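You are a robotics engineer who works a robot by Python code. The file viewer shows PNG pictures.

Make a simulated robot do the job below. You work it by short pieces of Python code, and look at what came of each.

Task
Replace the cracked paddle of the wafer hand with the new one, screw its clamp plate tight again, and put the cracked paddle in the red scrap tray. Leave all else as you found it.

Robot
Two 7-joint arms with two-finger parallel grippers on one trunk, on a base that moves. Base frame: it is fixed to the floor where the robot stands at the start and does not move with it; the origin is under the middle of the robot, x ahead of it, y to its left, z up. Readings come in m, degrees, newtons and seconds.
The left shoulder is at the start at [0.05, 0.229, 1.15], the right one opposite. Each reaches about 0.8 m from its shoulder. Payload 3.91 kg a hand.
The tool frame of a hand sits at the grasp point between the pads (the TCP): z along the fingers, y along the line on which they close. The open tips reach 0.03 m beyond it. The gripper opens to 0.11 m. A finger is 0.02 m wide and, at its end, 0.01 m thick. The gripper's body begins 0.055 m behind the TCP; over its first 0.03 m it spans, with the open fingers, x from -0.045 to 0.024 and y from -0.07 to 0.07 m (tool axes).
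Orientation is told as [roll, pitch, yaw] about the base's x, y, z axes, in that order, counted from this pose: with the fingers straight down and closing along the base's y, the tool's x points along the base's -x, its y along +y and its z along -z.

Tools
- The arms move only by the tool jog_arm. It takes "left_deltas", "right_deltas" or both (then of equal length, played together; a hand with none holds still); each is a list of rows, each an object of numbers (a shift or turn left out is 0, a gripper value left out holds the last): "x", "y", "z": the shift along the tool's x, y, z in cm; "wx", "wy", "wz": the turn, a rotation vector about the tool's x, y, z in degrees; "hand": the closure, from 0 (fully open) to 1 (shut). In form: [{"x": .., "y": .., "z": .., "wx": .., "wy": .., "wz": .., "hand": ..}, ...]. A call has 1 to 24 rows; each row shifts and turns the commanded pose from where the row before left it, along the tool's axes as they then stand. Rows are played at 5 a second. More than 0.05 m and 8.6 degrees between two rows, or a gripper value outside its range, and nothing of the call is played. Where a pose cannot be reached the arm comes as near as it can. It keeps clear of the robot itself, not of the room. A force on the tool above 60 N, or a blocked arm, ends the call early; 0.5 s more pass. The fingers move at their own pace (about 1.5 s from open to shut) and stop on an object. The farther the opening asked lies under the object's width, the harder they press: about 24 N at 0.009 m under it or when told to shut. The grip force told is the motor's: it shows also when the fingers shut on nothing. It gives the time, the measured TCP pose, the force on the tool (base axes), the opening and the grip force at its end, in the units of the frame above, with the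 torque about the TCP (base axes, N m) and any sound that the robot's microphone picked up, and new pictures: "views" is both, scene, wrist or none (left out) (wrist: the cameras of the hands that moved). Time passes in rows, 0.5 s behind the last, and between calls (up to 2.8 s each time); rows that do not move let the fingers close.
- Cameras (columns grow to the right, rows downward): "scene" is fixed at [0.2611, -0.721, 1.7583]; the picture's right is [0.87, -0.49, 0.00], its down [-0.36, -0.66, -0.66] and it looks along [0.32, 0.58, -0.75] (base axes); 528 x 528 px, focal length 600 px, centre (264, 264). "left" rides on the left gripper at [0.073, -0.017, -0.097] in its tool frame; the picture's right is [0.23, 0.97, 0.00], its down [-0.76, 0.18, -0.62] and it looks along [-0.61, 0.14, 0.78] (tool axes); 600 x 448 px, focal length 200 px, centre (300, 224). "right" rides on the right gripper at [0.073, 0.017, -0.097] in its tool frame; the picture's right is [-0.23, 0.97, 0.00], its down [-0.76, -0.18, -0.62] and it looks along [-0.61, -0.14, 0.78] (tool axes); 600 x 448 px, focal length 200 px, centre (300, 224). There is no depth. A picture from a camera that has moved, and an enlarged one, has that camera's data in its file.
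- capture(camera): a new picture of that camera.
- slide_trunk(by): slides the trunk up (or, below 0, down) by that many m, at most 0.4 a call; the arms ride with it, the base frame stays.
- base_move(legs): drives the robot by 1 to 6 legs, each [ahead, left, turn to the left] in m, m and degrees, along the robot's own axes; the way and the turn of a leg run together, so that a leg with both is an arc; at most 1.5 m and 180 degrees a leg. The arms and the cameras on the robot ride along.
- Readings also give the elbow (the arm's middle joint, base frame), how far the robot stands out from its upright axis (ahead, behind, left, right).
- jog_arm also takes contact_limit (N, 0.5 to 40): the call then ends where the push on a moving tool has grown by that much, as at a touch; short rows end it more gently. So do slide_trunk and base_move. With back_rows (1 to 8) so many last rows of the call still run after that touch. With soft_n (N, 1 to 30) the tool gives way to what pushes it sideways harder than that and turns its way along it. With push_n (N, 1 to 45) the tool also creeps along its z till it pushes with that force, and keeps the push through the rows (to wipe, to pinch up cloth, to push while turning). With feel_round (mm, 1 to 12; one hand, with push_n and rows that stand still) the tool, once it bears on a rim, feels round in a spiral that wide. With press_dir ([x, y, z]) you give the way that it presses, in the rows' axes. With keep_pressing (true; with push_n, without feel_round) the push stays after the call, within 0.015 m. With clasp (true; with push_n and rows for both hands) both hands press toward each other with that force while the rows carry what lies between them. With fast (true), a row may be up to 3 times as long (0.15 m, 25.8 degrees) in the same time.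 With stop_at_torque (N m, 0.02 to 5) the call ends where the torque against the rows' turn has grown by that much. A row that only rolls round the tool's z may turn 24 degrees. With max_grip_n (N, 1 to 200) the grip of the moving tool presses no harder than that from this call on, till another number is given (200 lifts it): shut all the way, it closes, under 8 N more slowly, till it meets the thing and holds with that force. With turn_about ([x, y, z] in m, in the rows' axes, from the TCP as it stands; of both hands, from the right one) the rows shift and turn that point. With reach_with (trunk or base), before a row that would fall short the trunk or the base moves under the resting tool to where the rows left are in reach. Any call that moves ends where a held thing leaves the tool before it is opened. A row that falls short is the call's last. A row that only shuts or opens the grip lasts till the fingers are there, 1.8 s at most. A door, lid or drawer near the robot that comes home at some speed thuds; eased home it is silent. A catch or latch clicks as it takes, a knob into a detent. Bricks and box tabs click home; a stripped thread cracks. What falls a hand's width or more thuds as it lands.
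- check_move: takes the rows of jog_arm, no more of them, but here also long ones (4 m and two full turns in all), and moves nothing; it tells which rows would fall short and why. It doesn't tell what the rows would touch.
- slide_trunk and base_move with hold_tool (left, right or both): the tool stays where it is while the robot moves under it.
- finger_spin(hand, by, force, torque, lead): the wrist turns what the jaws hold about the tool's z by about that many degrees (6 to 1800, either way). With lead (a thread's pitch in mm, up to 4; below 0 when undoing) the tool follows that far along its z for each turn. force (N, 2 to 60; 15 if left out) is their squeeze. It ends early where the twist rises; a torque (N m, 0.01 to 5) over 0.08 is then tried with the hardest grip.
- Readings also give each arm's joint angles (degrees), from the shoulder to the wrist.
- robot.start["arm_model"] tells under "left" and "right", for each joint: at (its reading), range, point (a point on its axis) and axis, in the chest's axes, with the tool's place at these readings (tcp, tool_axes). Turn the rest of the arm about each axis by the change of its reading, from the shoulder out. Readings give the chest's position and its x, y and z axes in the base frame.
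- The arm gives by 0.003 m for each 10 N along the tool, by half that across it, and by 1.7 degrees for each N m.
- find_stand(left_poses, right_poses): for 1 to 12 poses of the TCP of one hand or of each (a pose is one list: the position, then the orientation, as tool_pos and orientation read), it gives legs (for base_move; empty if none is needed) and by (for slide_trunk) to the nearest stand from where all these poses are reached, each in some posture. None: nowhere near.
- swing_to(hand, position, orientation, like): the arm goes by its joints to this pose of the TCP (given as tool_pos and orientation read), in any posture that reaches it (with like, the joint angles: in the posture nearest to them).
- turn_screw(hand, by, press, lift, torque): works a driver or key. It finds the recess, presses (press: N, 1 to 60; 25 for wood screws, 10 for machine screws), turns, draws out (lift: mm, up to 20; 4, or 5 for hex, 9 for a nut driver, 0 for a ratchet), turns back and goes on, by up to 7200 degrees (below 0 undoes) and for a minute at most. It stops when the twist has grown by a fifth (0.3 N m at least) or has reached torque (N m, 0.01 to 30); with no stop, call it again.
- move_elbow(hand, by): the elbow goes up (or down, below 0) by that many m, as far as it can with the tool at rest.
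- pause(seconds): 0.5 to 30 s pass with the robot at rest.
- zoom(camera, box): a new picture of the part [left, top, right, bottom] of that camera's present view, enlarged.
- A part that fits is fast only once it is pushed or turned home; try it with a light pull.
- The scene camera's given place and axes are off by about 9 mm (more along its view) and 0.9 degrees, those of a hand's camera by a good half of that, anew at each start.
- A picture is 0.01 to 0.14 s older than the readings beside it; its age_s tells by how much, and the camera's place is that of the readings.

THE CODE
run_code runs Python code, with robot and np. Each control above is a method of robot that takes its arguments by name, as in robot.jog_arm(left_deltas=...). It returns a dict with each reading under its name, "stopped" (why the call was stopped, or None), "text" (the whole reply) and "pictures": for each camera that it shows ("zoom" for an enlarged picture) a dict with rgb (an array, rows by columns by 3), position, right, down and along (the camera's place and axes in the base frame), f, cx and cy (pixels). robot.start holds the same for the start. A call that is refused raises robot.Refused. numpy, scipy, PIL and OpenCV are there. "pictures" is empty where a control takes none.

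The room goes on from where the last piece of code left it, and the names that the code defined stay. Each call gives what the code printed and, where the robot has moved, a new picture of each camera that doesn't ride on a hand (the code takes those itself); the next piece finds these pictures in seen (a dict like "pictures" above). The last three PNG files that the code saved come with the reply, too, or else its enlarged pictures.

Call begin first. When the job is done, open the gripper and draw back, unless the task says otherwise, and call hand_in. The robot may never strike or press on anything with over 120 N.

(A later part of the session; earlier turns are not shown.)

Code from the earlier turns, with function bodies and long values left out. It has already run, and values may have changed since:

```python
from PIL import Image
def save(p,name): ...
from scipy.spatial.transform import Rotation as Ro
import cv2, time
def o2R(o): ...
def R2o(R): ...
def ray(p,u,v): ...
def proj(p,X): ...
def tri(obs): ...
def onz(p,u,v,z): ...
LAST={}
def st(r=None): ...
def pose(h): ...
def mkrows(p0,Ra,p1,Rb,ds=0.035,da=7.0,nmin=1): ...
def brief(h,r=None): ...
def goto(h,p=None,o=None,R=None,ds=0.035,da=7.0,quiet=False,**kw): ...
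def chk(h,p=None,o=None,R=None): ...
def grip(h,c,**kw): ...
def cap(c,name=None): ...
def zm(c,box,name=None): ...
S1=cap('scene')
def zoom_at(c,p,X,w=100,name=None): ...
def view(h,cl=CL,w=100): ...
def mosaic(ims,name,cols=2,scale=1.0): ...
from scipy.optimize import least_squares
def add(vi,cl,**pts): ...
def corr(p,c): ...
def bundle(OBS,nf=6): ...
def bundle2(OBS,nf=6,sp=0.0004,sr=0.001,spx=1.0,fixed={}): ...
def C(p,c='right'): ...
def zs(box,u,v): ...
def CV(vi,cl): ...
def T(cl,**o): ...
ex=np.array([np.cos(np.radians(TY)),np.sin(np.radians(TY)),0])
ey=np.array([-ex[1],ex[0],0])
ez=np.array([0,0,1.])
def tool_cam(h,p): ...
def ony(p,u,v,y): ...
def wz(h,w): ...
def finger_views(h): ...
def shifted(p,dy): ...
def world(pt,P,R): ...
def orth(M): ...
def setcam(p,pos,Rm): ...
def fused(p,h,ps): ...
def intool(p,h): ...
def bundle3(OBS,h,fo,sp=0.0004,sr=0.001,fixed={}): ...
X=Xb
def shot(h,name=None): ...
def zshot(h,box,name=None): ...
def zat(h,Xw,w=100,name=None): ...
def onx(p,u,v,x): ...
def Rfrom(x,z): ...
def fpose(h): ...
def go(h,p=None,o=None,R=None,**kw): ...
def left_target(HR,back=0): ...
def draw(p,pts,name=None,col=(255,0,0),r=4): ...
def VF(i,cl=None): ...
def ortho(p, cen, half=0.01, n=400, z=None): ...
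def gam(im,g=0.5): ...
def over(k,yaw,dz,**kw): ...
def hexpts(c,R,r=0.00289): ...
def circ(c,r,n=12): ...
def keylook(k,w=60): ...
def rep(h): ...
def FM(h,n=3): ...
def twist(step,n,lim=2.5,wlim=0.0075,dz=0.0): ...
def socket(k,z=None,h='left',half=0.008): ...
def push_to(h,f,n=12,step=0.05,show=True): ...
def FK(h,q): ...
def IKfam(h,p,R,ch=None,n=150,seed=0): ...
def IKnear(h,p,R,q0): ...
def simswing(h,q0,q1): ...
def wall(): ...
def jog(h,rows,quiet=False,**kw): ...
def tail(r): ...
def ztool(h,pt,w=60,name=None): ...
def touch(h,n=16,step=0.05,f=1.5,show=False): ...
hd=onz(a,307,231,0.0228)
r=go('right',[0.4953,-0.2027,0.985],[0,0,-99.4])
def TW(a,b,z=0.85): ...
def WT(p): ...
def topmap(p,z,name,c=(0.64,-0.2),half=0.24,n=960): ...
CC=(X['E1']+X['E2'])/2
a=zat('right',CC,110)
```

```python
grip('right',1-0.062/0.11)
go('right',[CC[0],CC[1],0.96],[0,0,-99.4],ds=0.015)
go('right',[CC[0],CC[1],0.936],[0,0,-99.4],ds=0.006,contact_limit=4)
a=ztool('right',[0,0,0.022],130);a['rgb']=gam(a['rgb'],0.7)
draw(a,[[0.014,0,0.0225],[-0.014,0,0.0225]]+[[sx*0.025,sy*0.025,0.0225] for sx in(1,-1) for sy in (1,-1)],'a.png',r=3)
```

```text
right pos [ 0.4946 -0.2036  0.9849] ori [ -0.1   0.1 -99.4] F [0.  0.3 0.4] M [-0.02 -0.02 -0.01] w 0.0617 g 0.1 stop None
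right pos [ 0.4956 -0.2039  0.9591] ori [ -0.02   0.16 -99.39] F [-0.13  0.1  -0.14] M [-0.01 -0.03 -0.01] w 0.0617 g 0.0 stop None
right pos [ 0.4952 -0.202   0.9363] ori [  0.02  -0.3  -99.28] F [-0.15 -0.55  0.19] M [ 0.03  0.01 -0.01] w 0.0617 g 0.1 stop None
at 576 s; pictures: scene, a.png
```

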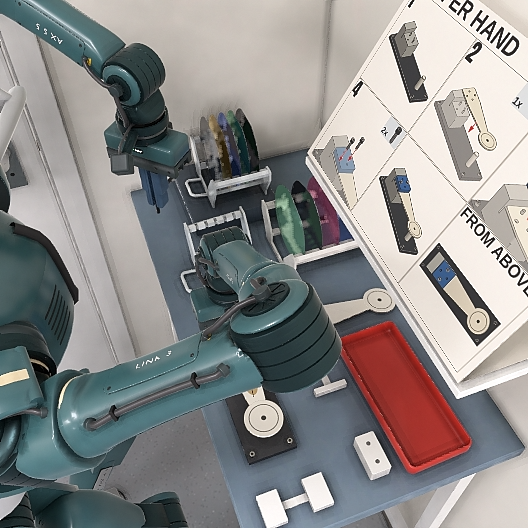

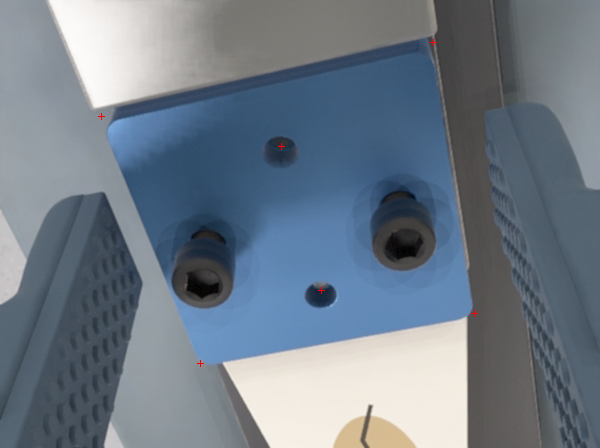

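```python
jog('right',[dict(x=-0.07)],quiet=True)
grip('right',1.0,max_grip_n=200);CG=rep('right')
CL0=ztool('right',[0,0,0.022],130);CL0['rgb']=gam(CL0['rgb'],0.7);save(CL0,'b.png')
for i in range(8):
    r=jog('right',[dict(z=-0.2)],quiet=True);F_,M_=FM('right',1);print(i,LAST['right_tool_pos'],F_,M_,LAST['right_width'])
    if F_[2]<-5: break
a=ztool('right',[0,0,0.022],130);a['rgb']=gam(a['rgb'],0.7);save(a,'a.png')
```

```text
right pos [ 0.4943 -0.2042  0.9353] ori [ -0.1  -0.3 -99.3] F [-0.4  0.2  0. ] M [0.   0.   0.01] w 0.0498 g 23.7 stop None
right pos [ 0.4941 -0.2033  0.9359] ori [ -0.03  -0.28 -99.26] F [-0.04 -0.47 -0.05] M [0.02 0.04 0.01] w 0.0498 g 23.5 t 578.0
0 [0.4954, -0.2047, 0.9372] [-0.11 -0.13 -0.61] [0.02 0.02 0.  ] 0.0498
1 [0.495, -0.2042, 0.9391] [-0.17  0.24 -0.61] [ 0.02 -0.01  0.01] 0.0498
2 [0.4948, -0.2017, 0.9396] [-0.2   0.05 -2.89] [ 0.   -0.01  0.  ] 0.0498
3 [0.4952, -0.204, 0.9431] [ 0.13 -0.03 -0.8 ] [ 0.04 -0.02  0.  ] 0.0498
4 [0.4954, -0.2038, 0.9454] [-0.05  0.08 -1.02] [ 0.01 -0.02  0.  ] 0.0498
5 [0.4951, -0.2044, 0.9469] [-0.09  0.11 -0.5 ] [0.02 0.   0.  ] 0.0498
6 [0.495, -0.2034, 0.9486] [ 0.02  0.12 -0.54] [-0.02  0.01 -0.01] 0.0498
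7 [0.4962, -0.2028, 0.9518] [-0.1  -0.29 -0.77] [ 0.    0.02 -0.04] 0.0498
at 587 s; pictures: scene, b.png, a.png
```

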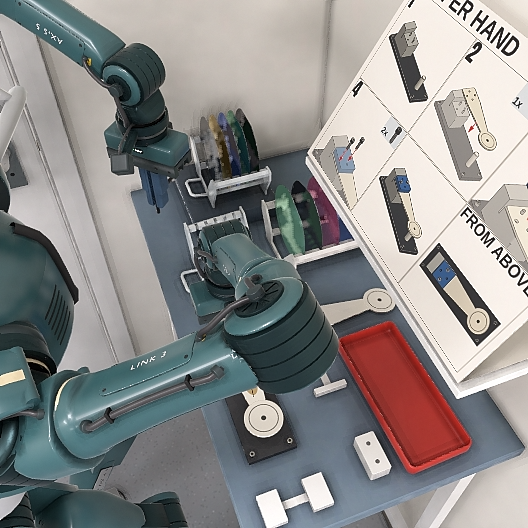

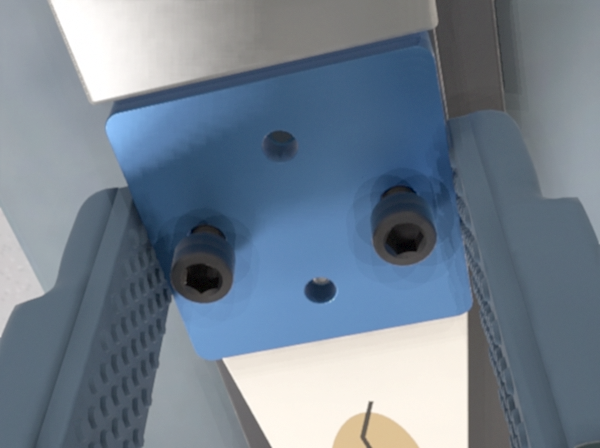

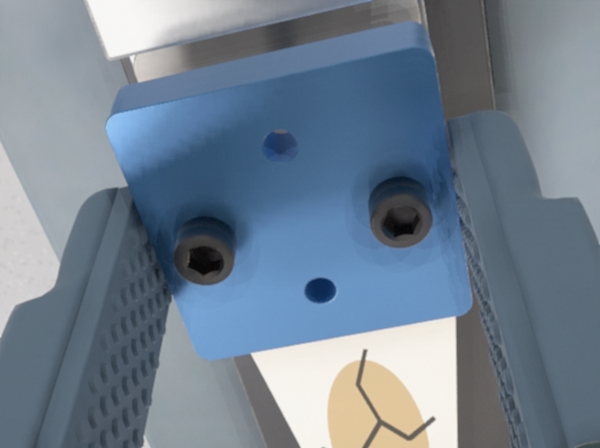

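```python
jog('right',[dict(z=-0.5)]*4)
PCL=TW(0.602,-0.18,0.8825)
go('right',PCL+[0,0,0.085],[0,0,-9.4],ds=0.01,da=6)
go('right',PCL+[0,0,0.014],[0,0,-9.4],ds=0.008,contact_limit=4)
b=shot('right','b.png')
jog('right',[dict(z=0.2)]*5,contact_limit=4)
touch('right',f=1.0,n=14)
PCLd=rep('right')
a=ztool('right',[0,0,0.022],130);a['rgb']=gam(a['rgb'],0.7);save(a,'a.png')
```

```text
right pos [ 0.495  -0.2033  0.9729] ori [  0.   -0.3 -99.3] F [-0.3  0.  -1.7] M [0.01 0.   0.01] w 0.0498 g 23.8 stop None
right pos [ 0.5642 -0.2742  0.9671] ori [-0.02  0.02 -9.87] F [-0.16  0.48 -0.6 ] M [ 0.   -0.01  0.  ] w 0.0498 g 23.5 stop None
right pos [ 0.5632 -0.2766  0.8967] ori [ 0.07  0.09 -9.41] F [ 0.14 -0.55 -1.26] M [-0.02 -0.04 -0.01] w 0.0498 g 24.1 stop None
right pos [ 0.5634 -0.2768  0.8872] ori [ 0.   0.1 -9.4] F [ 1.3  0.2 -0.9] M [-0.02 -0.04 -0.01] w 0.0498 g 23.5 stop None
touch after 11 [0.13 0.52 1.43] [0.5633, -0.2773, 0.8819]
right pos [ 0.5635 -0.2769  0.882 ] ori [ 0.03 -0.05 -9.41] F [0.18 0.03 1.23] M [-0.01 -0.07 -0.03] w 0.0498 g 24.2 t 608.5
at 609 s; pictures: scene, b.png, a.png
```

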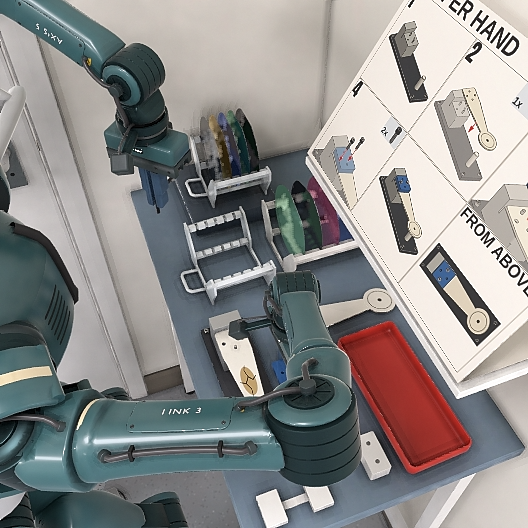

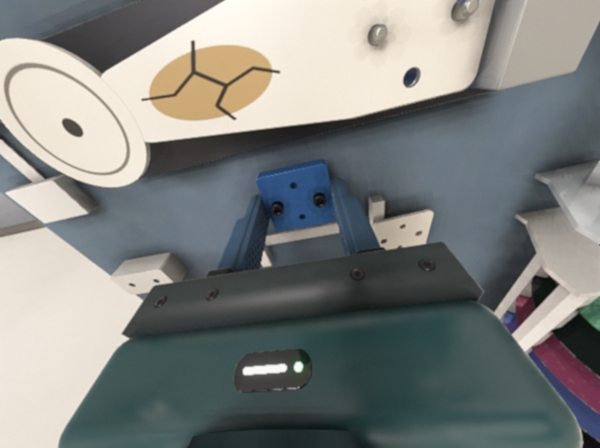

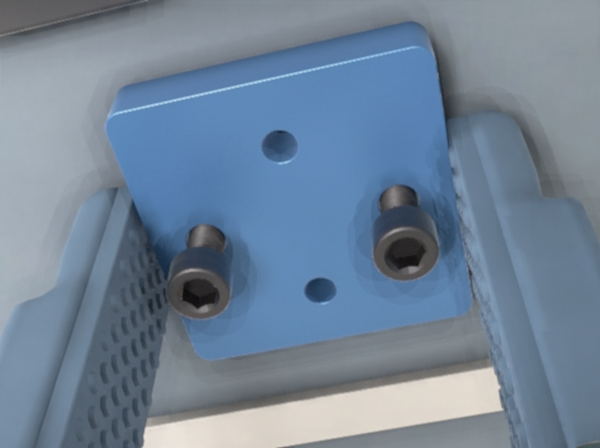

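```python
grip('right',1-0.062/0.11)
CLrest=ztool('right',[0,0,0.022],130);CLrest['rgb']=gam(CLrest['rgb'],0.7);save(CLrest,'b.png')
jog('right',[dict(z=-1.0)]*9)
GP=CC-0.012*ey
go('right',[GP[0],GP[1],0.975],[0,0,-99.4])
grip('right',1-0.036/0.11)
go('right',[GP[0],GP[1],0.9375],[0,0,-99.4],ds=0.008,contact_limit=4)
touch('right',f=1.2,n=14)
rep('right')
a=ztool('right',[0.006,0,0.028],130);a['rgb']=gam(a['rgb'],0.9)
draw(a,[[0.012+x,y,0.0293] for x,y in[(0.014,0),(-0.014,0),(0,0.016),(0,-0.016)]],'a.png',r=3)
```

```text
right pos [ 0.565  -0.276   0.8811] ori [ 0.   0.  -9.4] F [ 0.3 -0.5 -0.6] M [-0.02  0.02 -0.01] w 0.0615 g 0.0 stop None
right pos [ 0.5634 -0.2766  0.9707] ori [ 0.   0.  -9.4] F [ 0.7 -0.1  0. ] M [0.02 0.06 0.01] w 0.0615 g 0.1 stop None
right pos [ 0.4939 -0.2147  0.9742] ori [  0.29   0.   -99.3 ] F [ 0.02 -0.16  0.15] M [0.03 0.01 0.04] w 0.0615 g 0.1 stop None
right pos [ 0.4942 -0.215   0.9739] ori [  0.3   0.  -99.3] F [-1.3  0.7 -0.3] M [ 0.01  0.01 -0.01] w 0.0356 g 0.0 stop None
right pos [ 0.4929 -0.2149  0.9384] ori [ -0.33   0.11 -99.18] F [-0.52 -0.56 -0.27] M [ 0.03 -0.01  0.07] w 0.0356 g 0.0 stop None
touch after 10 [ 0.07 -0.13  1.24] [0.4925, -0.2145, 0.9331]
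right pos [ 0.4923 -0.2141  0.9331] ori [ -0.3    0.13 -99.28] F [-0.13  0.29  0.81] M [-0.02  0.   -0.02] w 0.0356 g 0.0 t 629.5
at 630 s; pictures: scene, b.png, a.png
```

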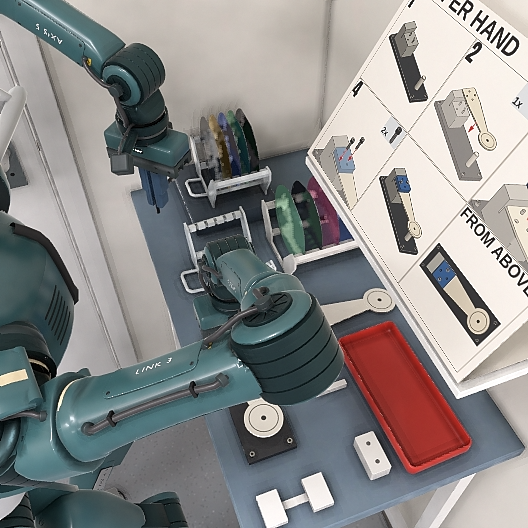

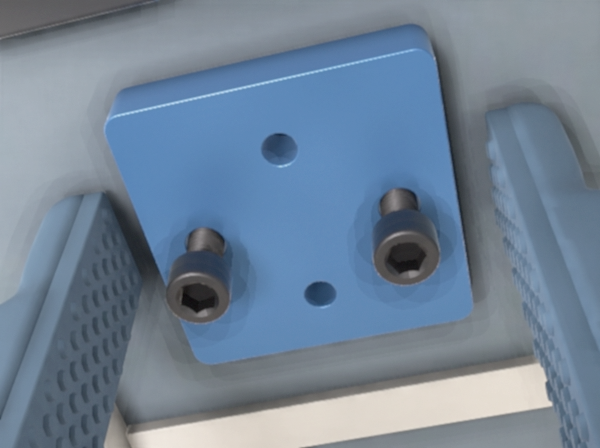

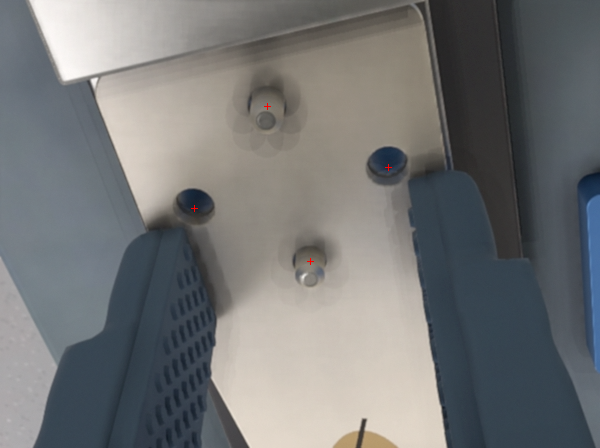

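```python
jog('right',[dict(z=-0.2)],quiet=True)
grip('right',1-0.060/0.11)
jog('right',[dict(z=0.25),dict(z=0.24)],quiet=True)
grip('right',1.0,max_grip_n=200);PG=rep('right')
PD0=ztool('right',[0.006,0,0.028],130,'b.png')
for i in range(8):
    r=jog('right',[dict(z=-0.15)],quiet=True);F_,M_=FM('right',1);print(i,LAST['right_tool_pos'],F_,M_,LAST['right_width'])
    if F_[2]<-4 or r['stopped']: break
a=ztool('right',[0.006,0,0.028],130,'a.png')
```

```text
right pos [ 0.4932 -0.2147  0.9353] ori [ -0.4   0.1 -99.2] F [-0.1 -0.8 -0.7] M [0.01 0.   0.  ] w 0.0597 g 0.0 stop None
right pos [ 0.4923 -0.2155  0.9307] ori [ -0.4   0.1 -99.3] F [-0.2 -0.5  0.6] M [ 0.04  0.03 -0.01] w 0.0495 g 24.1 stop None
right pos [ 0.4924 -0.2157  0.9304] ori [ -0.36   0.08 -99.21] F [ 0.2  -0.25 -0.17] M [0.05 0.01 0.  ] w 0.0495 g 24.0 t 633.6
0 [0.4927, -0.2154, 0.931] [ 0.18  0.33 -0.86] [ 0.05 -0.02  0.  ] 0.0495
1 [0.4928, -0.2151, 0.932] [ 0.09 -0.14 -0.69] [ 0.04 -0.02  0.03] 0.0495
2 [0.4943, -0.2159, 0.9335] [ 0.03  0.15 -0.99] [ 0.04 -0.02  0.02] 0.0495
3 [0.4931, -0.216, 0.9365] [ 0.2   0.05 -0.75] [ 0.04 -0.04 -0.02] 0.0495
4 [0.4934, -0.215, 0.9393] [-0.1  -0.4  -0.62] [ 0.02 -0.02 -0.02] 0.0495
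5 [0.4932, -0.2142, 0.9387] [-0.31 -0.01 -1.01] [ 0.05 -0.03  0.  ] 0.0495
6 [0.4933, -0.2147, 0.9411] [-0.08  0.01 -0.43] [ 0.05 -0.03  0.  ] 0.0495
7 [0.4937, -0.2147, 0.942] [-0.11 -0.19 -0.91] [0.02 0.01 0.01] 0.0495
at 643 s; pictures: scene, b.png, a.png
```

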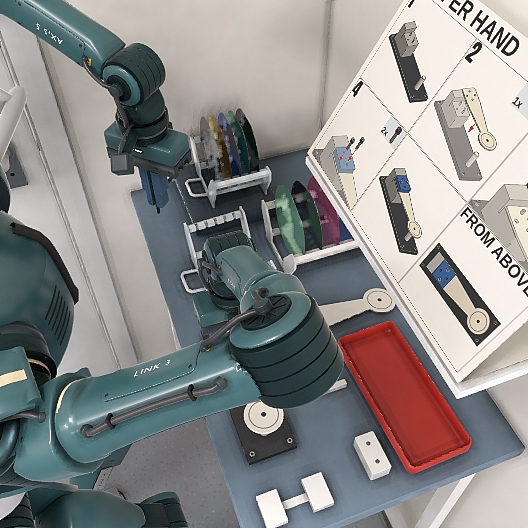

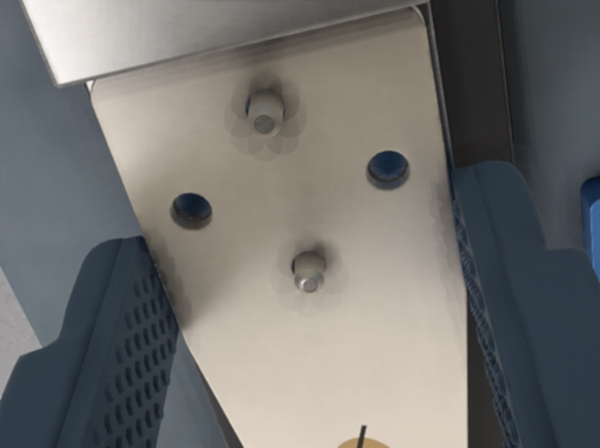

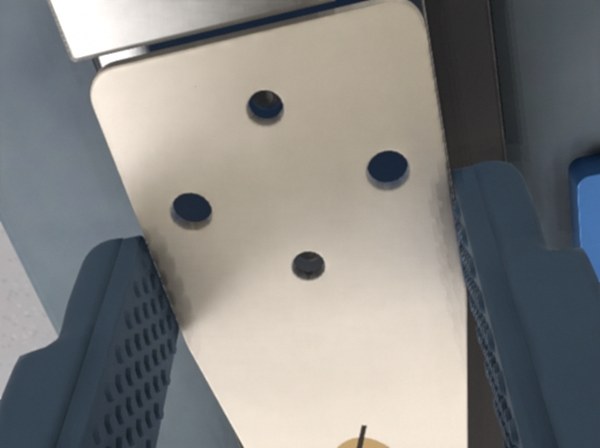

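```python
jog('right',[dict(z=-0.5)]*3)
go('right',TW(0.575,-0.282,0.957),[0,0,-99.4],ds=0.012);print(LAST['right_elbow'],LAST['right_joint angles'])
go('right',TW(0.580,-0.282,0.915),[0,0,-99.4],ds=0.008,contact_limit=4)
go('right',TW(0.617,-0.282,0.912),[0,0,-99.4],ds=0.008,contact_limit=4);print(LAST['right_elbow'],LAST['right_joint angles'])
b=shot('right','b.png')
```

```text
right pos [ 0.4926 -0.215   0.9565] ori [ -0.4   0.2 -99.2] F [-0.1 -1.  -0.3] M [ 0.05 -0.03  0.  ] w 0.0495 g 24.0 stop None
right pos [ 0.5225 -0.3731  0.958 ] ori [ -0.    -0.28 -99.24] F [-0.17  0.09 -0.46] M [ 0.01 -0.06 -0.01] w 0.0495 g 23.8 stop None
[0.3437, -0.599, 1.2259] [119.2, 57.2, -125.3, 119.0, -81.2, 74.2, -24.9]
right pos [ 0.524  -0.3721  0.915 ] ori [  0.1    0.21 -99.59] F [ 0.37  0.46 -0.88] M [ 0.05 -0.03 -0.01] w 0.0495 g 23.3 stop None
right pos [ 0.5642 -0.3796  0.9119] ori [ -0.07  -0.16 -99.56] F [ 0.08 -0.14 -0.89] M [0.02 0.02 0.01] w 0.0495 g 24.0 stop None
[0.3725, -0.5881, 1.2004] [107.6, 53.5, -121.7, 108.4, -85.3, 70.6, -29.1]
at 655 s; pictures: scene, b.png
```

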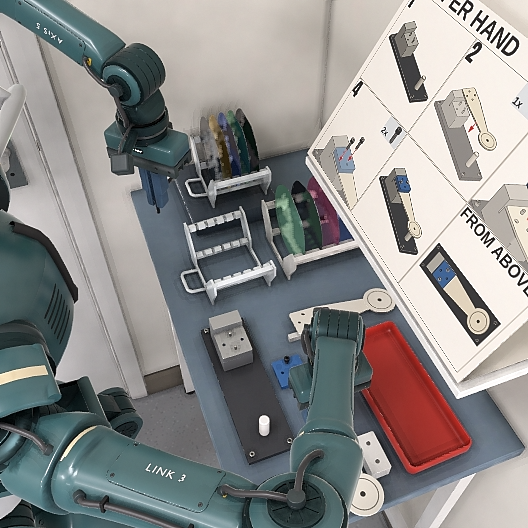

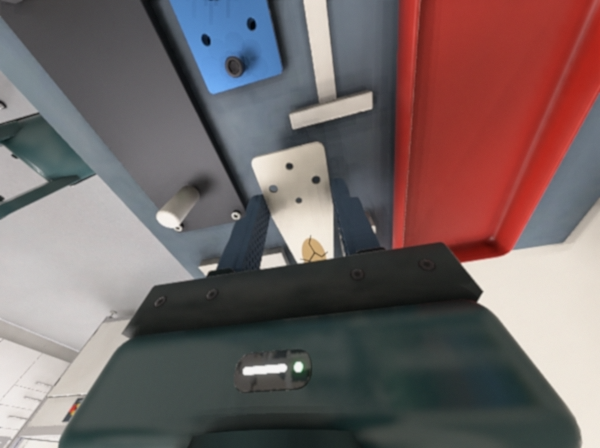

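```python
s=C(cap('scene'),'scene');print(WT(onz(s,366,493,0.8855)))
go('right',TW(0.617,-0.282,0.8845),[0,0,-99.4],ds=0.005,contact_limit=3)
touch('right',f=0.8,n=16)
PT=rep('right')
a=ztool('right',[0.006,0,0.028],130,'a.png');zm('scene',[290,400,418,528],'b.png')
```

```text
[ 0.6221 -0.418   0.8855]
right pos [ 0.5622 -0.3787  0.8842] ori [ -0.12  -0.1  -99.16] F [ 0.55  0.17 -0.64] M [ 0.03 -0.01  0.  ] w 0.0495 g 23.7 stop None
touch after 10 [-0.08 -0.63  2.17] [0.562, -0.3798, 0.8811]
right pos [ 0.5623 -0.3798  0.8802] ori [ -0.27   0.01 -99.09] F [ 0.29 -0.88  2.85] M [0.08 0.06 0.03] w 0.0495 g 23.7 t 666.7
at 667 s; pictures: scene, a.png, b.png
```

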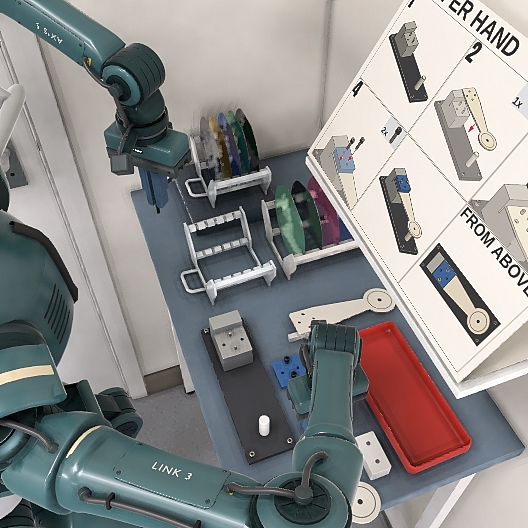

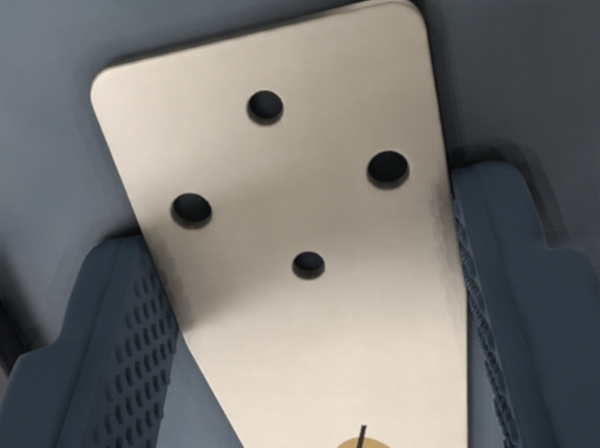

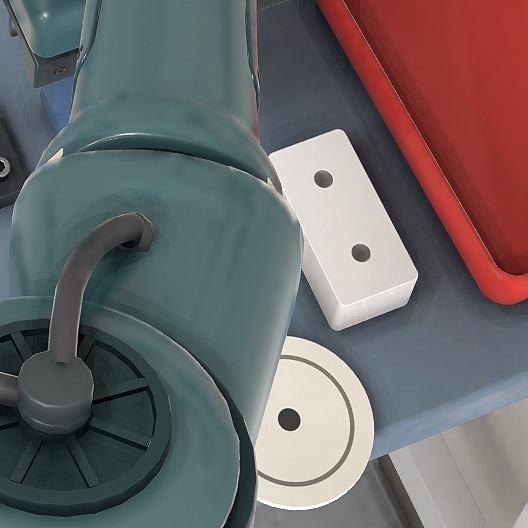

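```python
grip('right',1-0.062/0.11)
PDrest=ztool('right',[0.006,0,0.028],130,'c.png')
jog('right',[dict(z=-0.8)]*4)
go('right',TW(0.575,-0.25,0.93),[0,0,-99.4],ds=0.015)
go('right',TW(0.58,-0.12,0.965),[0,0,-9.4],ds=0.015)
print(LAST['right_elbow'],LAST['right_joint angles'])
def wristpts(h,r=0.045,w=0.04):
    p,R,pts=FK(h,LAST[h+'_joint angles']);P,Rm=pose(h);c=P-Rm[:,2]*0.19
    f=pts[5]-pts[3];ax=np.cross(f,R[:,2]);ax/=np.linalg.norm(ax);u=-R[:,2];v=np.cross(ax,u)
    return c,[c+s*w*ax+r*(np.cos(a)*u+np.sin(a)*v) for s in(1,-1) for a in np.arange(24)*np.pi/12]
c,pts=wristpts('right')
s=C(cap('scene'),'scene');z=C(zoom_at('scene',s,c,130),'scene');draw(z,pts,'a.png',r=2)
z=zat('left',c,260);draw(z,pts,'b.png',r=2)
```

```text
right pos [ 0.5615 -0.3795  0.8807] ori [ -0.3   0.  -99.2] F [-1.4  0.3  1.8] M [ 0.   -0.06  0.02] w 0.0614 g 0.1 stop None
right pos [ 0.5619 -0.3793  0.9109] ori [ -0.3   0.  -99.2] F [0.5 0.8 0.2] M [-0.01 -0.02 -0.01] w 0.0617 g 0.0 stop None
right pos [ 0.5262 -0.3414  0.9301] ori [  0.24  -0.18 -99.19] F [-0.45  0.02 -0.15] M [-0.02  0.01  0.  ] w 0.0617 g 0.0 stop None
right pos [ 0.5531 -0.2126  0.9658] ori [ 0.31 -0.22 -9.72] F [ 0.23 -0.02 -0.02] M [-0.02  0.02 -0.02] w 0.0617 g 0.1 stop None
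[0.4456, -0.4881, 1.2224] [106.6, 29.9, -108.4, 106.4, -78.9, 76.5, -97.4]
at 676 s; pictures: scene, c.png, a.png, b.png
```

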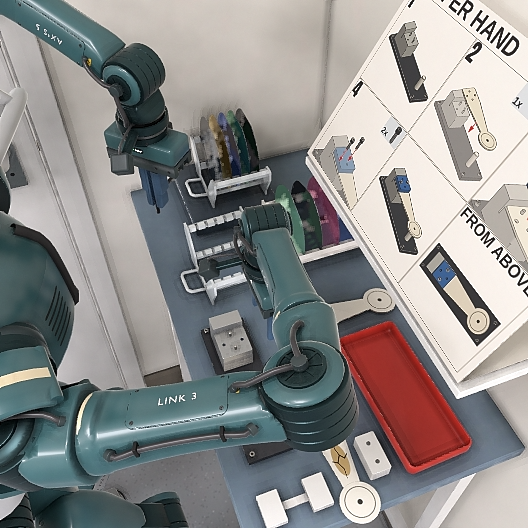

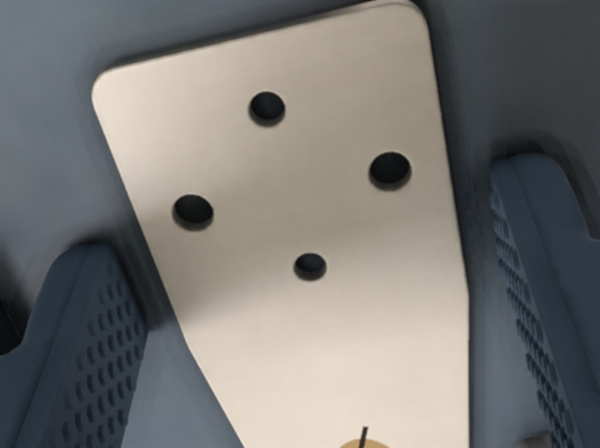

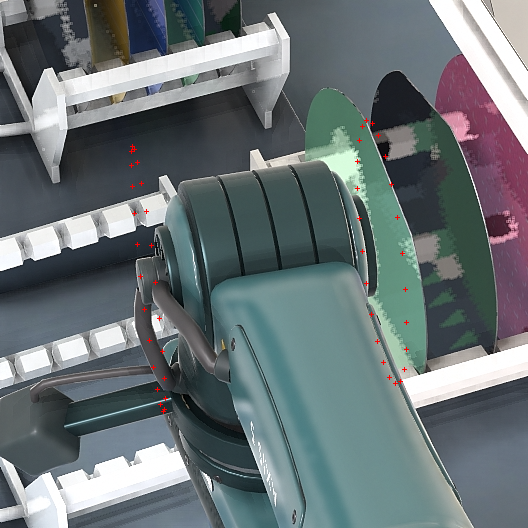

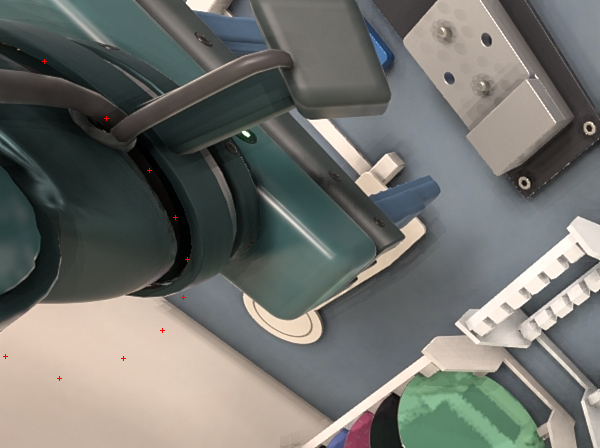

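```python
pts=np.array([X[k] for k in('D1','D2','D3','D4','B')]);cen=pts[:4].mean(0)
lg_=X['B']-cen;lg_/=np.linalg.norm(lg_);lat=X['D4']-X['D3'];n=np.cross(lg_,lat);n/=np.linalg.norm(n)
RN=Rfrom(-lg_,-n);PN=cen+0.012*lg_+n*0.0263
print(WT(PN),R2o(RN))
go('right',TW(0.60,-0.10,0.925),[0,0,-9.4],ds=0.015)
r=robot.move_elbow(hand='right',by=-0.04);st(r);print(LAST['right_elbow'])
go('right',TW(0.645,-0.098,0.910),[0,0,-9.4],ds=0.01,contact_limit=4)
go('right',PN+0.012*n,R=RN,ds=0.006,da=1.5,contact_limit=4);print(LAST['right_elbow'],LAST['right_joint angles'])
a=ztool('right',[0.006,0,0.034],130,'a.png');b=shot('right','b.png')
```

```text
[ 0.6795 -0.0966  0.8905] [-4.3835  3.2396 -9.0992]
right pos [ 0.5758 -0.1965  0.9236] ori [ 0.07  0.06 -9.12] F [ 0.1   0.   -0.02] M [0.02 0.   0.04] w 0.0617 g 0.0 stop None
[0.4663, -0.4736, 1.1676]
right pos [ 0.6207 -0.2004  0.911 ] ori [ 0.06 -0.06 -9.18] F [-0.03 -0.13  0.17] M [-0.02  0.    0.01] w 0.0617 g 0.1 stop None
right pos [ 0.6545 -0.2062  0.9014] ori [-4.33  3.41 -9.4 ] F [ 0.02  0.15 -0.1 ] M [-0.03  0.    0.01] w 0.0617 g 0.0 stop None
[0.4794, -0.4188, 1.1481] [91.1, 17.2, -102.5, 72.1, -84.1, 84.2, -116.6]
at 687 s; pictures: scene, a.png, b.png
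```

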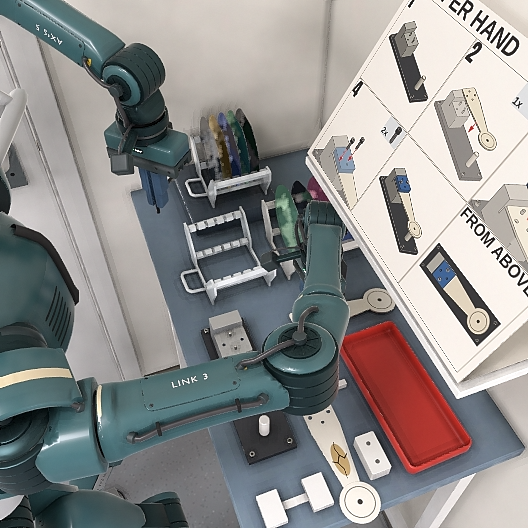

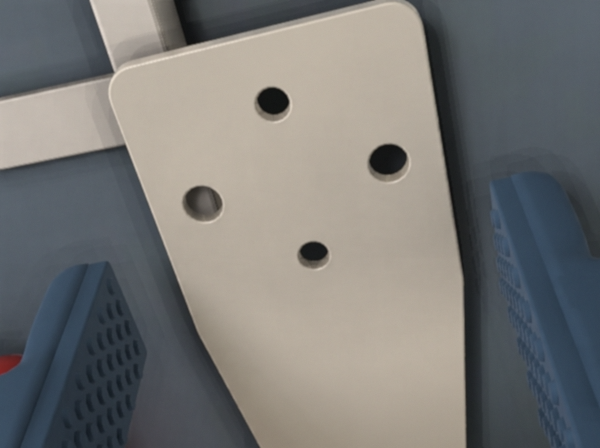

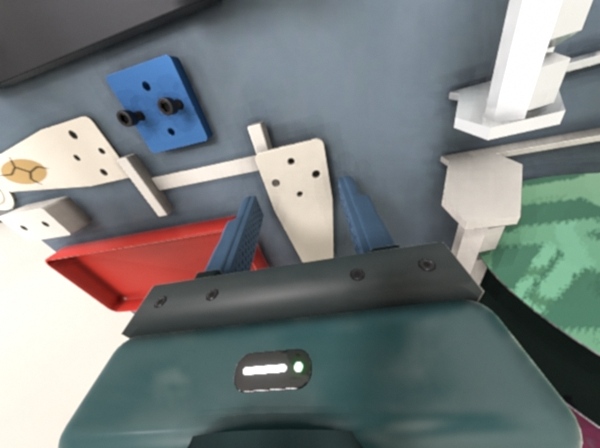

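```python
HM=np.array([[0.014,0,0],[-0.014,0,0],[0,-0.016,0],[0,0.016,0]])
def pnp(p,uv,model=HM,x0=(0.012,0,0.03),fixz=None,tilt=False):
    uv=np.array(uv,float)
    def pts(x):
        t=np.array([x[0],x[1],x[2] if fixz is None else fixz]);rv=[x[4],x[5],x[3]] if tilt else [0,0,x[3]]
        return model@Ro.from_rotvec(rv).as_matrix().T+t
    s=least_squares(lambda x:np.r_[(proj(p,pts(x))-uv).ravel(),x[4:]*1e-3],np.r_[x0,0,0,0],x_scale=1e-3)
    print('t mm',np.round(s.x[:3]*1e3,2),'wz',round(np.degrees(s.x[3]),2),'tilt',np.round(np.degrees(s.x[4:]),2),'res',np.round(s.fun[:-2],1));return s.x
pnp(PD0,[(265.5,107),(308.5,265.5),(191.5,210),(387.5,169.5)])
uv=[(273,104),(314,255),(203,203),(389,163)]
x=pnp(a,uv);pnp(a,uv,tilt=True)
P,R=fpose('right');print([R.T@(X[k]-P) for k in('D1','D2','D3','D4')])
```

```text
t mm [12.64 -0.04 27.32] wz 0.25 tilt [0. 0.] res [ 0.1  0.1 -0.3 -0.9 -0.3  0.6  0.5  0.2]
t mm [11.84  0.65 37.72] wz -0.11 tilt [0. 0.] res [ 0.3 -0.3 -0.2 -0.   0.1  0.4 -0.1 -0.1]
t mm [11.95  0.67 37.47] wz -0.25 tilt [-0.64  0.32] res [-0.  -0.2 -0.1 -0.2  0.1  0.2  0.   0.2]
[array([0.0252, 0.0006, 0.0373]), array([-0.0029,  0.0008,  0.0373]), array([ 0.0111, -0.0154,  0.0372]), array([0.0113, 0.0167, 0.0372])]
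at 688 s; pictures: scene
```

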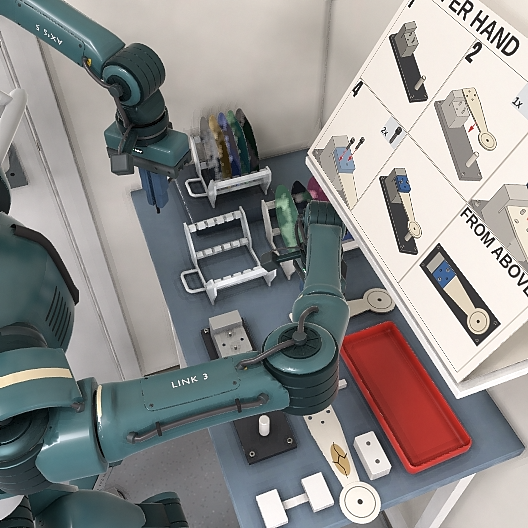

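```python
jog('right',[dict(y=0.065,z=0.27)]+[dict(z=0.27)]*3,contact_limit=3)
a=ztool('right',[0.006,0,0.028],130,'b.png');rep('right')
grip('right',1-0.054/0.11)
grip('right',1.0,max_grip_n=200);NG=rep('right')
a=ztool('right',[0.006,0,0.028],130,'a.png')
```

```text
right pos [ 0.6546 -0.2074  0.8919] ori [-4.3  3.3 -9.4] F [ 0.1 -0.6 -0.3] M [ 0.    0.01 -0.01] w 0.0617 g 0.1 stop None
right pos [ 0.6545 -0.2071  0.8918] ori [-4.31  3.39 -9.33] F [0.09 0.11 0.12] M [-0.02 -0.02 -0.04] w 0.0617 g 0.0 t 689.7
right pos [ 0.6545 -0.2075  0.8919] ori [-4.3  3.3 -9.4] F [-1.1  0.2 -0.1] M [0.01 0.   0.  ] w 0.0537 g 0.1 stop None
right pos [ 0.6545 -0.2074  0.892 ] ori [-4.3  3.3 -9.4] F [-0.2  0.8  0.2] M [-0.02 -0.01 -0.02] w 0.0497 g 23.2 stop None
right pos [ 0.6545 -0.207   0.8919] ori [-4.31  3.39 -9.32] F [-0.15  0.37 -0.27] M [ 0.01 -0.01  0.  ] w 0.0497 g 23.8 t 691.8
at 692 s; pictures: scene, b.png, a.png
```

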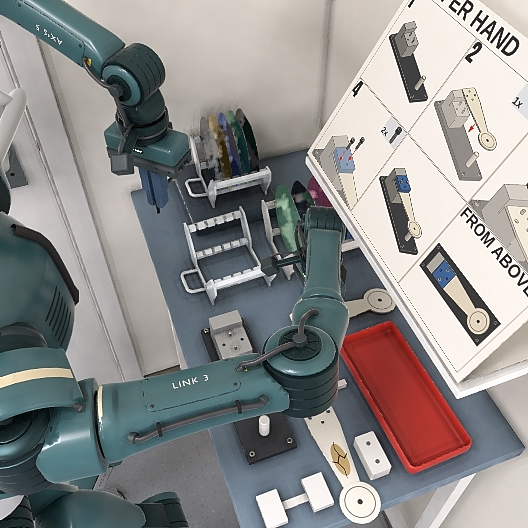

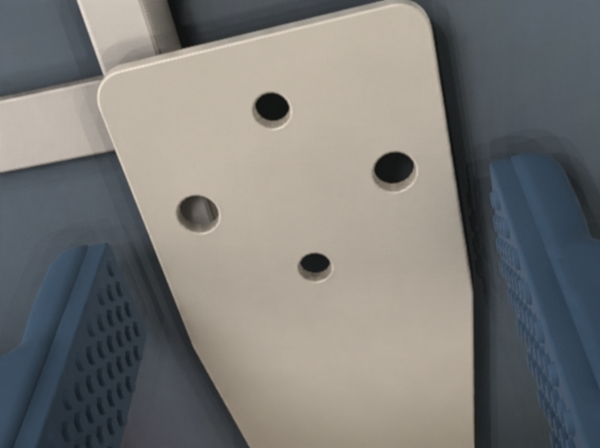

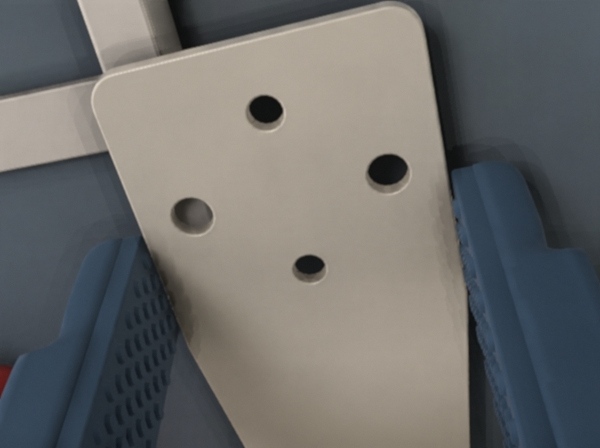

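```python
pnp(a,[(266,113),(310,269),(192.5,216),(388,173)])
jog('right',[dict(z=-0.15)]*4,contact_limit=4);rep('right')
go('right',TW(0.672,-0.098,0.902),[0,0,-9.4],ds=0.004,da=1.2,contact_limit=4)
b=ztool('right',[0.006,0,0.028],130,'b.png')
go('right',TW(0.618,-0.098,0.905),[0,0,-9.4],ds=0.008,contact_limit=4)
go('right',TW(0.612,-0.098,0.935),[0,0,-9.4],ds=0.008,contact_limit=4)
go('right',TW(0.595,-0.105,0.965),[0,0,-9.4],ds=0.008,contact_limit=4);print(LAST['right_elbow'],LAST['right_joint angles'])
a=ztool('right',[0.006,0,0.028],130,'a.png')
```

```text
t mm [11.79 -0.11 27.35] wz -0.41 tilt [0. 0.] res [-0.4 -0.3 -0.1 -0.4  0.3  0.2  0.3  0.5]
right pos [ 0.655  -0.2069  0.8973] ori [-4.2  3.6 -9.3] F [ 0.4  0.1 -0.9] M [0.   0.02 0.  ] w 0.0497 g 23.8 stop None
right pos [ 0.6559 -0.2064  0.898 ] ori [-4.29  3.55 -9.33] F [ 0.34  0.39 -0.47] M [ 0.02  0.06 -0.01] w 0.0497 g 23.2 t 694.1
right pos [ 0.6464 -0.2077  0.9006] ori [-0.2  -0.01 -9.17] F [-0.1   0.18 -1.03] M [0.01 0.08 0.02] w 0.0497 g 23.9 stop None
right pos [ 0.5929 -0.1946  0.9054] ori [-0.34  0.05 -9.23] F [ 0.11  0.14 -0.82] M [0.02 0.08 0.02] w 0.0497 g 23.6 stop None
right pos [ 0.5877 -0.1982  0.935 ] ori [ 0.12 -0.11 -9.7 ] F [ 0.29 -0.32 -0.6 ] M [ 0.    0.08 -0.01] w 0.0497 g 23.6 stop None
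right pos [ 0.5701 -0.2017  0.9646] ori [ 0.13 -0.05 -9.26] F [ 0.18 -0.07 -0.49] M [0.   0.06 0.02] w 0.0497 g 23.4 stop None
[0.458, -0.4801, 1.1823] [97.9, 28.7, -98.3, 101.4, -84.1, 84.0, -98.9]
at 707 s; pictures: scene, b.png, a.png
```

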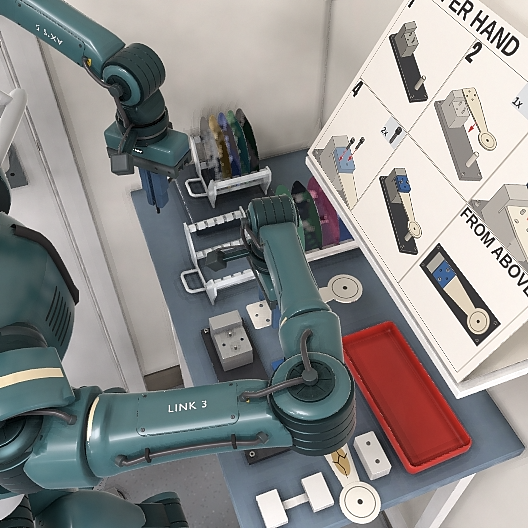

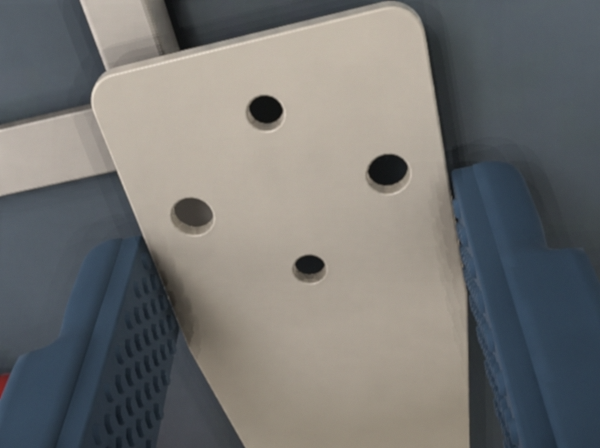

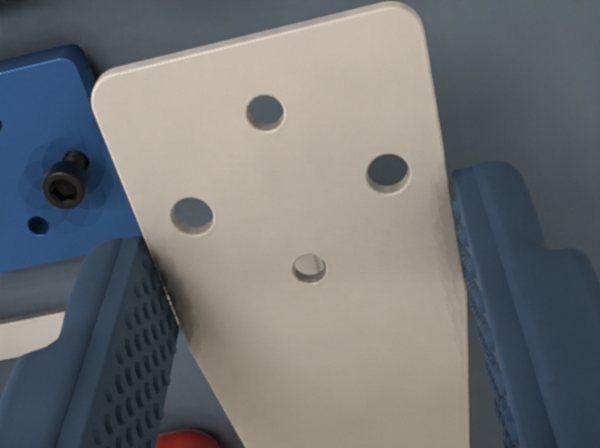

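```python
go('right',TW(0.56,-0.15,0.968),[0,0,-55],ds=0.01,da=5)
tgt=CC-0.0118*ey
go('right',[*(tgt-0.048*ey)[:2],0.968],[0,0,-99.9],ds=0.01,da=5)
go('right',[*(tgt-0.048*ey)[:2],0.948],[0,0,-99.9],ds=0.006,contact_limit=3);print(LAST['right_elbow'],LAST['right_joint angles'])
a=ztool('right',[0.060,0,0.044],130,'a.png');b=ztool('right',[0.006,0,0.028],130,'b.png')
s=C(zm('scene',[190,300,330,440],'c.png'),'scene')
```

```text
right pos [ 0.5277 -0.2394  0.9688] ori [ -0.11   0.15 -54.91] F [-0.17  0.29 -0.93] M [ 0.04  0.05 -0.03] w 0.0497 g 23.3 stop None
right pos [ 0.4844 -0.2605  0.9675] ori [   0.43    0.26 -100.11] F [ 0.02  0.12 -1.02] M [ 0.05  0.01 -0.02] w 0.0497 g 24.4 stop None
right pos [ 0.4856 -0.2626  0.948 ] ori [  -0.25    0.09 -100.02] F [-0.18 -0.04 -0.69] M [ 0.02  0.03 -0.03] w 0.0497 g 23.8 stop None
[0.4112, -0.5483, 1.1905] [100.9, 44.0, -104.3, 124.5, -87.0, 80.0, -0.7]
at 717 s; pictures: scene, a.png, b.png, c.png
```

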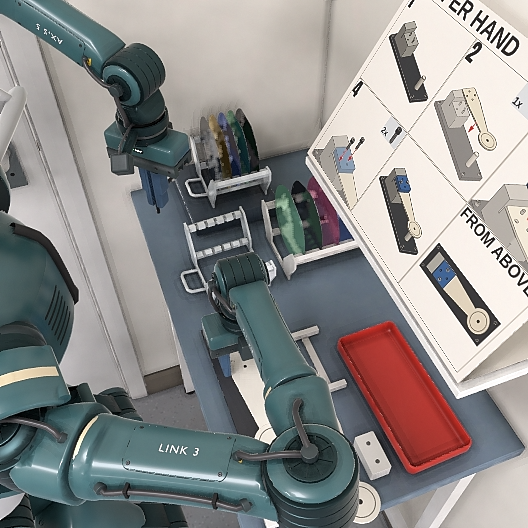

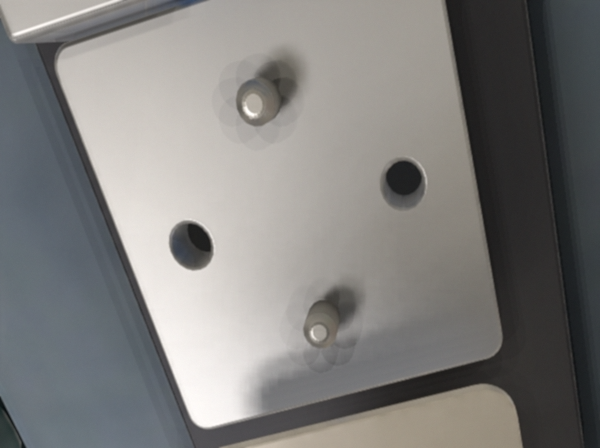

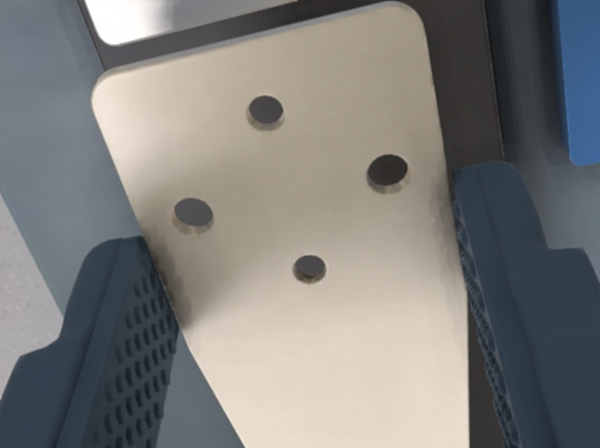

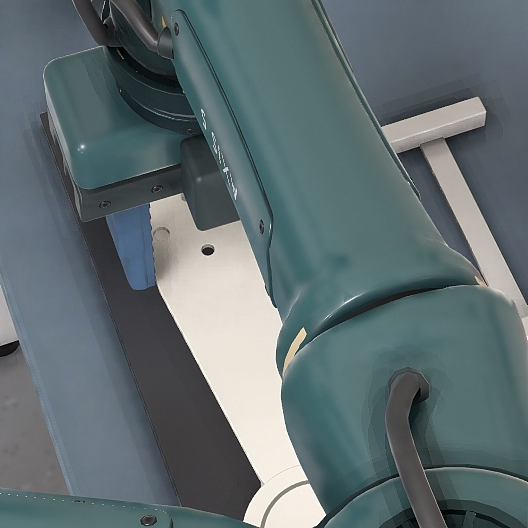

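```python
uv=[(254.5,103),(318.5,332),(191,245),(403.5,183.5)]
for hp in (0.009,0.010,0.011,0.012):
    m=HM.copy();m[:2,2]=-hp;x=pnp(a,uv,m,(0.06,0,0.048))
xp=pnp(b,[(266,112.5),(310,269),(193,216),(388,173)])
xp=pnp(b,[(266,112.5),(310,269),(193,216),(388,173)],fixz=0.0268)
```

```text
t mm [60.67 -1.09 47.45] wz -0.64 tilt [0. 0.] res [-0.2 -0.1  0.7  0.1 -0.1 -0.4 -0.3  0.3]
t mm [60.66 -1.09 48.02] wz -0.62 tilt [0. 0.] res [-0.6  0.2  0.4  1.   0.6 -1.1 -0.3 -0.1]
t mm [60.65 -1.1  48.61] wz -0.59 tilt [0. 0.] res [-1.   0.5  0.2  1.8  1.3 -1.8 -0.3 -0.5]
t mm [60.65 -1.1  49.21] wz -0.56 tilt [0. 0.] res [-1.4  0.8 -0.1  2.6  2.  -2.6 -0.3 -0.9]
t mm [11.79 -0.09 27.39] wz -0.42 tilt [0. 0.] res [-0.3  0.1 -0.  -0.5 -0.1  0.   0.4  0.3]
t mm [12.07 -0.01 29.94] wz -0.42 tilt [0. 0.] res [-0.4 -0.2  0.1 -0.2 -0.5  0.2  0.8  0.3]
at 717 s; pictures: none, as the robot has not moved
```

```python
jog('right',[dict(x=4.875/5,y=-0.1/5,wz=-0.22/5)]*5+[dict()])
jog('right',[dict(z=0.2)]*3,contact_limit=3)
b=ztool('right',[0.006,0,0.028],130,'b.png')
for i in range(14):
    r=jog('right',[dict(z=0.1 if i<9 else 0.05)],quiet=True);F_,M_=FM('right',1);print(i,LAST['right_tool_pos'],F_,M_,LAST['right_width'])
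    if F_[2]>1.2 or np.hypot(*F_[:2])>3 or r['stopped']: break
a=ztool('right',[0.006,0,0.028],130,'a.png')
```

```text
right pos [ 0.4934 -0.2138  0.948 ] ori [ -0.3   0.1 -99.6] F [ 0.4  1.3 -0.6] M [0.03 0.   0.03] w 0.0497 g 23.9 stop None
right pos [ 0.4937 -0.2134  0.9432] ori [ -0.3   0.1 -99.6] F [ 0.   0.  -0.9] M [0.05 0.   0.01] w 0.0497 g 24.1 stop None
0 [0.4933, -0.2141, 0.9418] [ 0.26  0.02 -0.86] [0.05 0.02 0.  ] 0.0497
1 [0.4939, -0.2126, 0.9395] [-0.15  0.09 -0.39] [ 0.07 -0.02 -0.02] 0.0497
2 [0.494, -0.2126, 0.9396] [-0.47  0.26 -1.03] [ 0.03 -0.04  0.08] 0.0497
3 [0.4923, -0.2149, 0.9391] [-0.41 -1.26  1.77] [ 0.   -0.01 -0.01] 0.0497
at 724 s; pictures: scene, b.png, a.png
```

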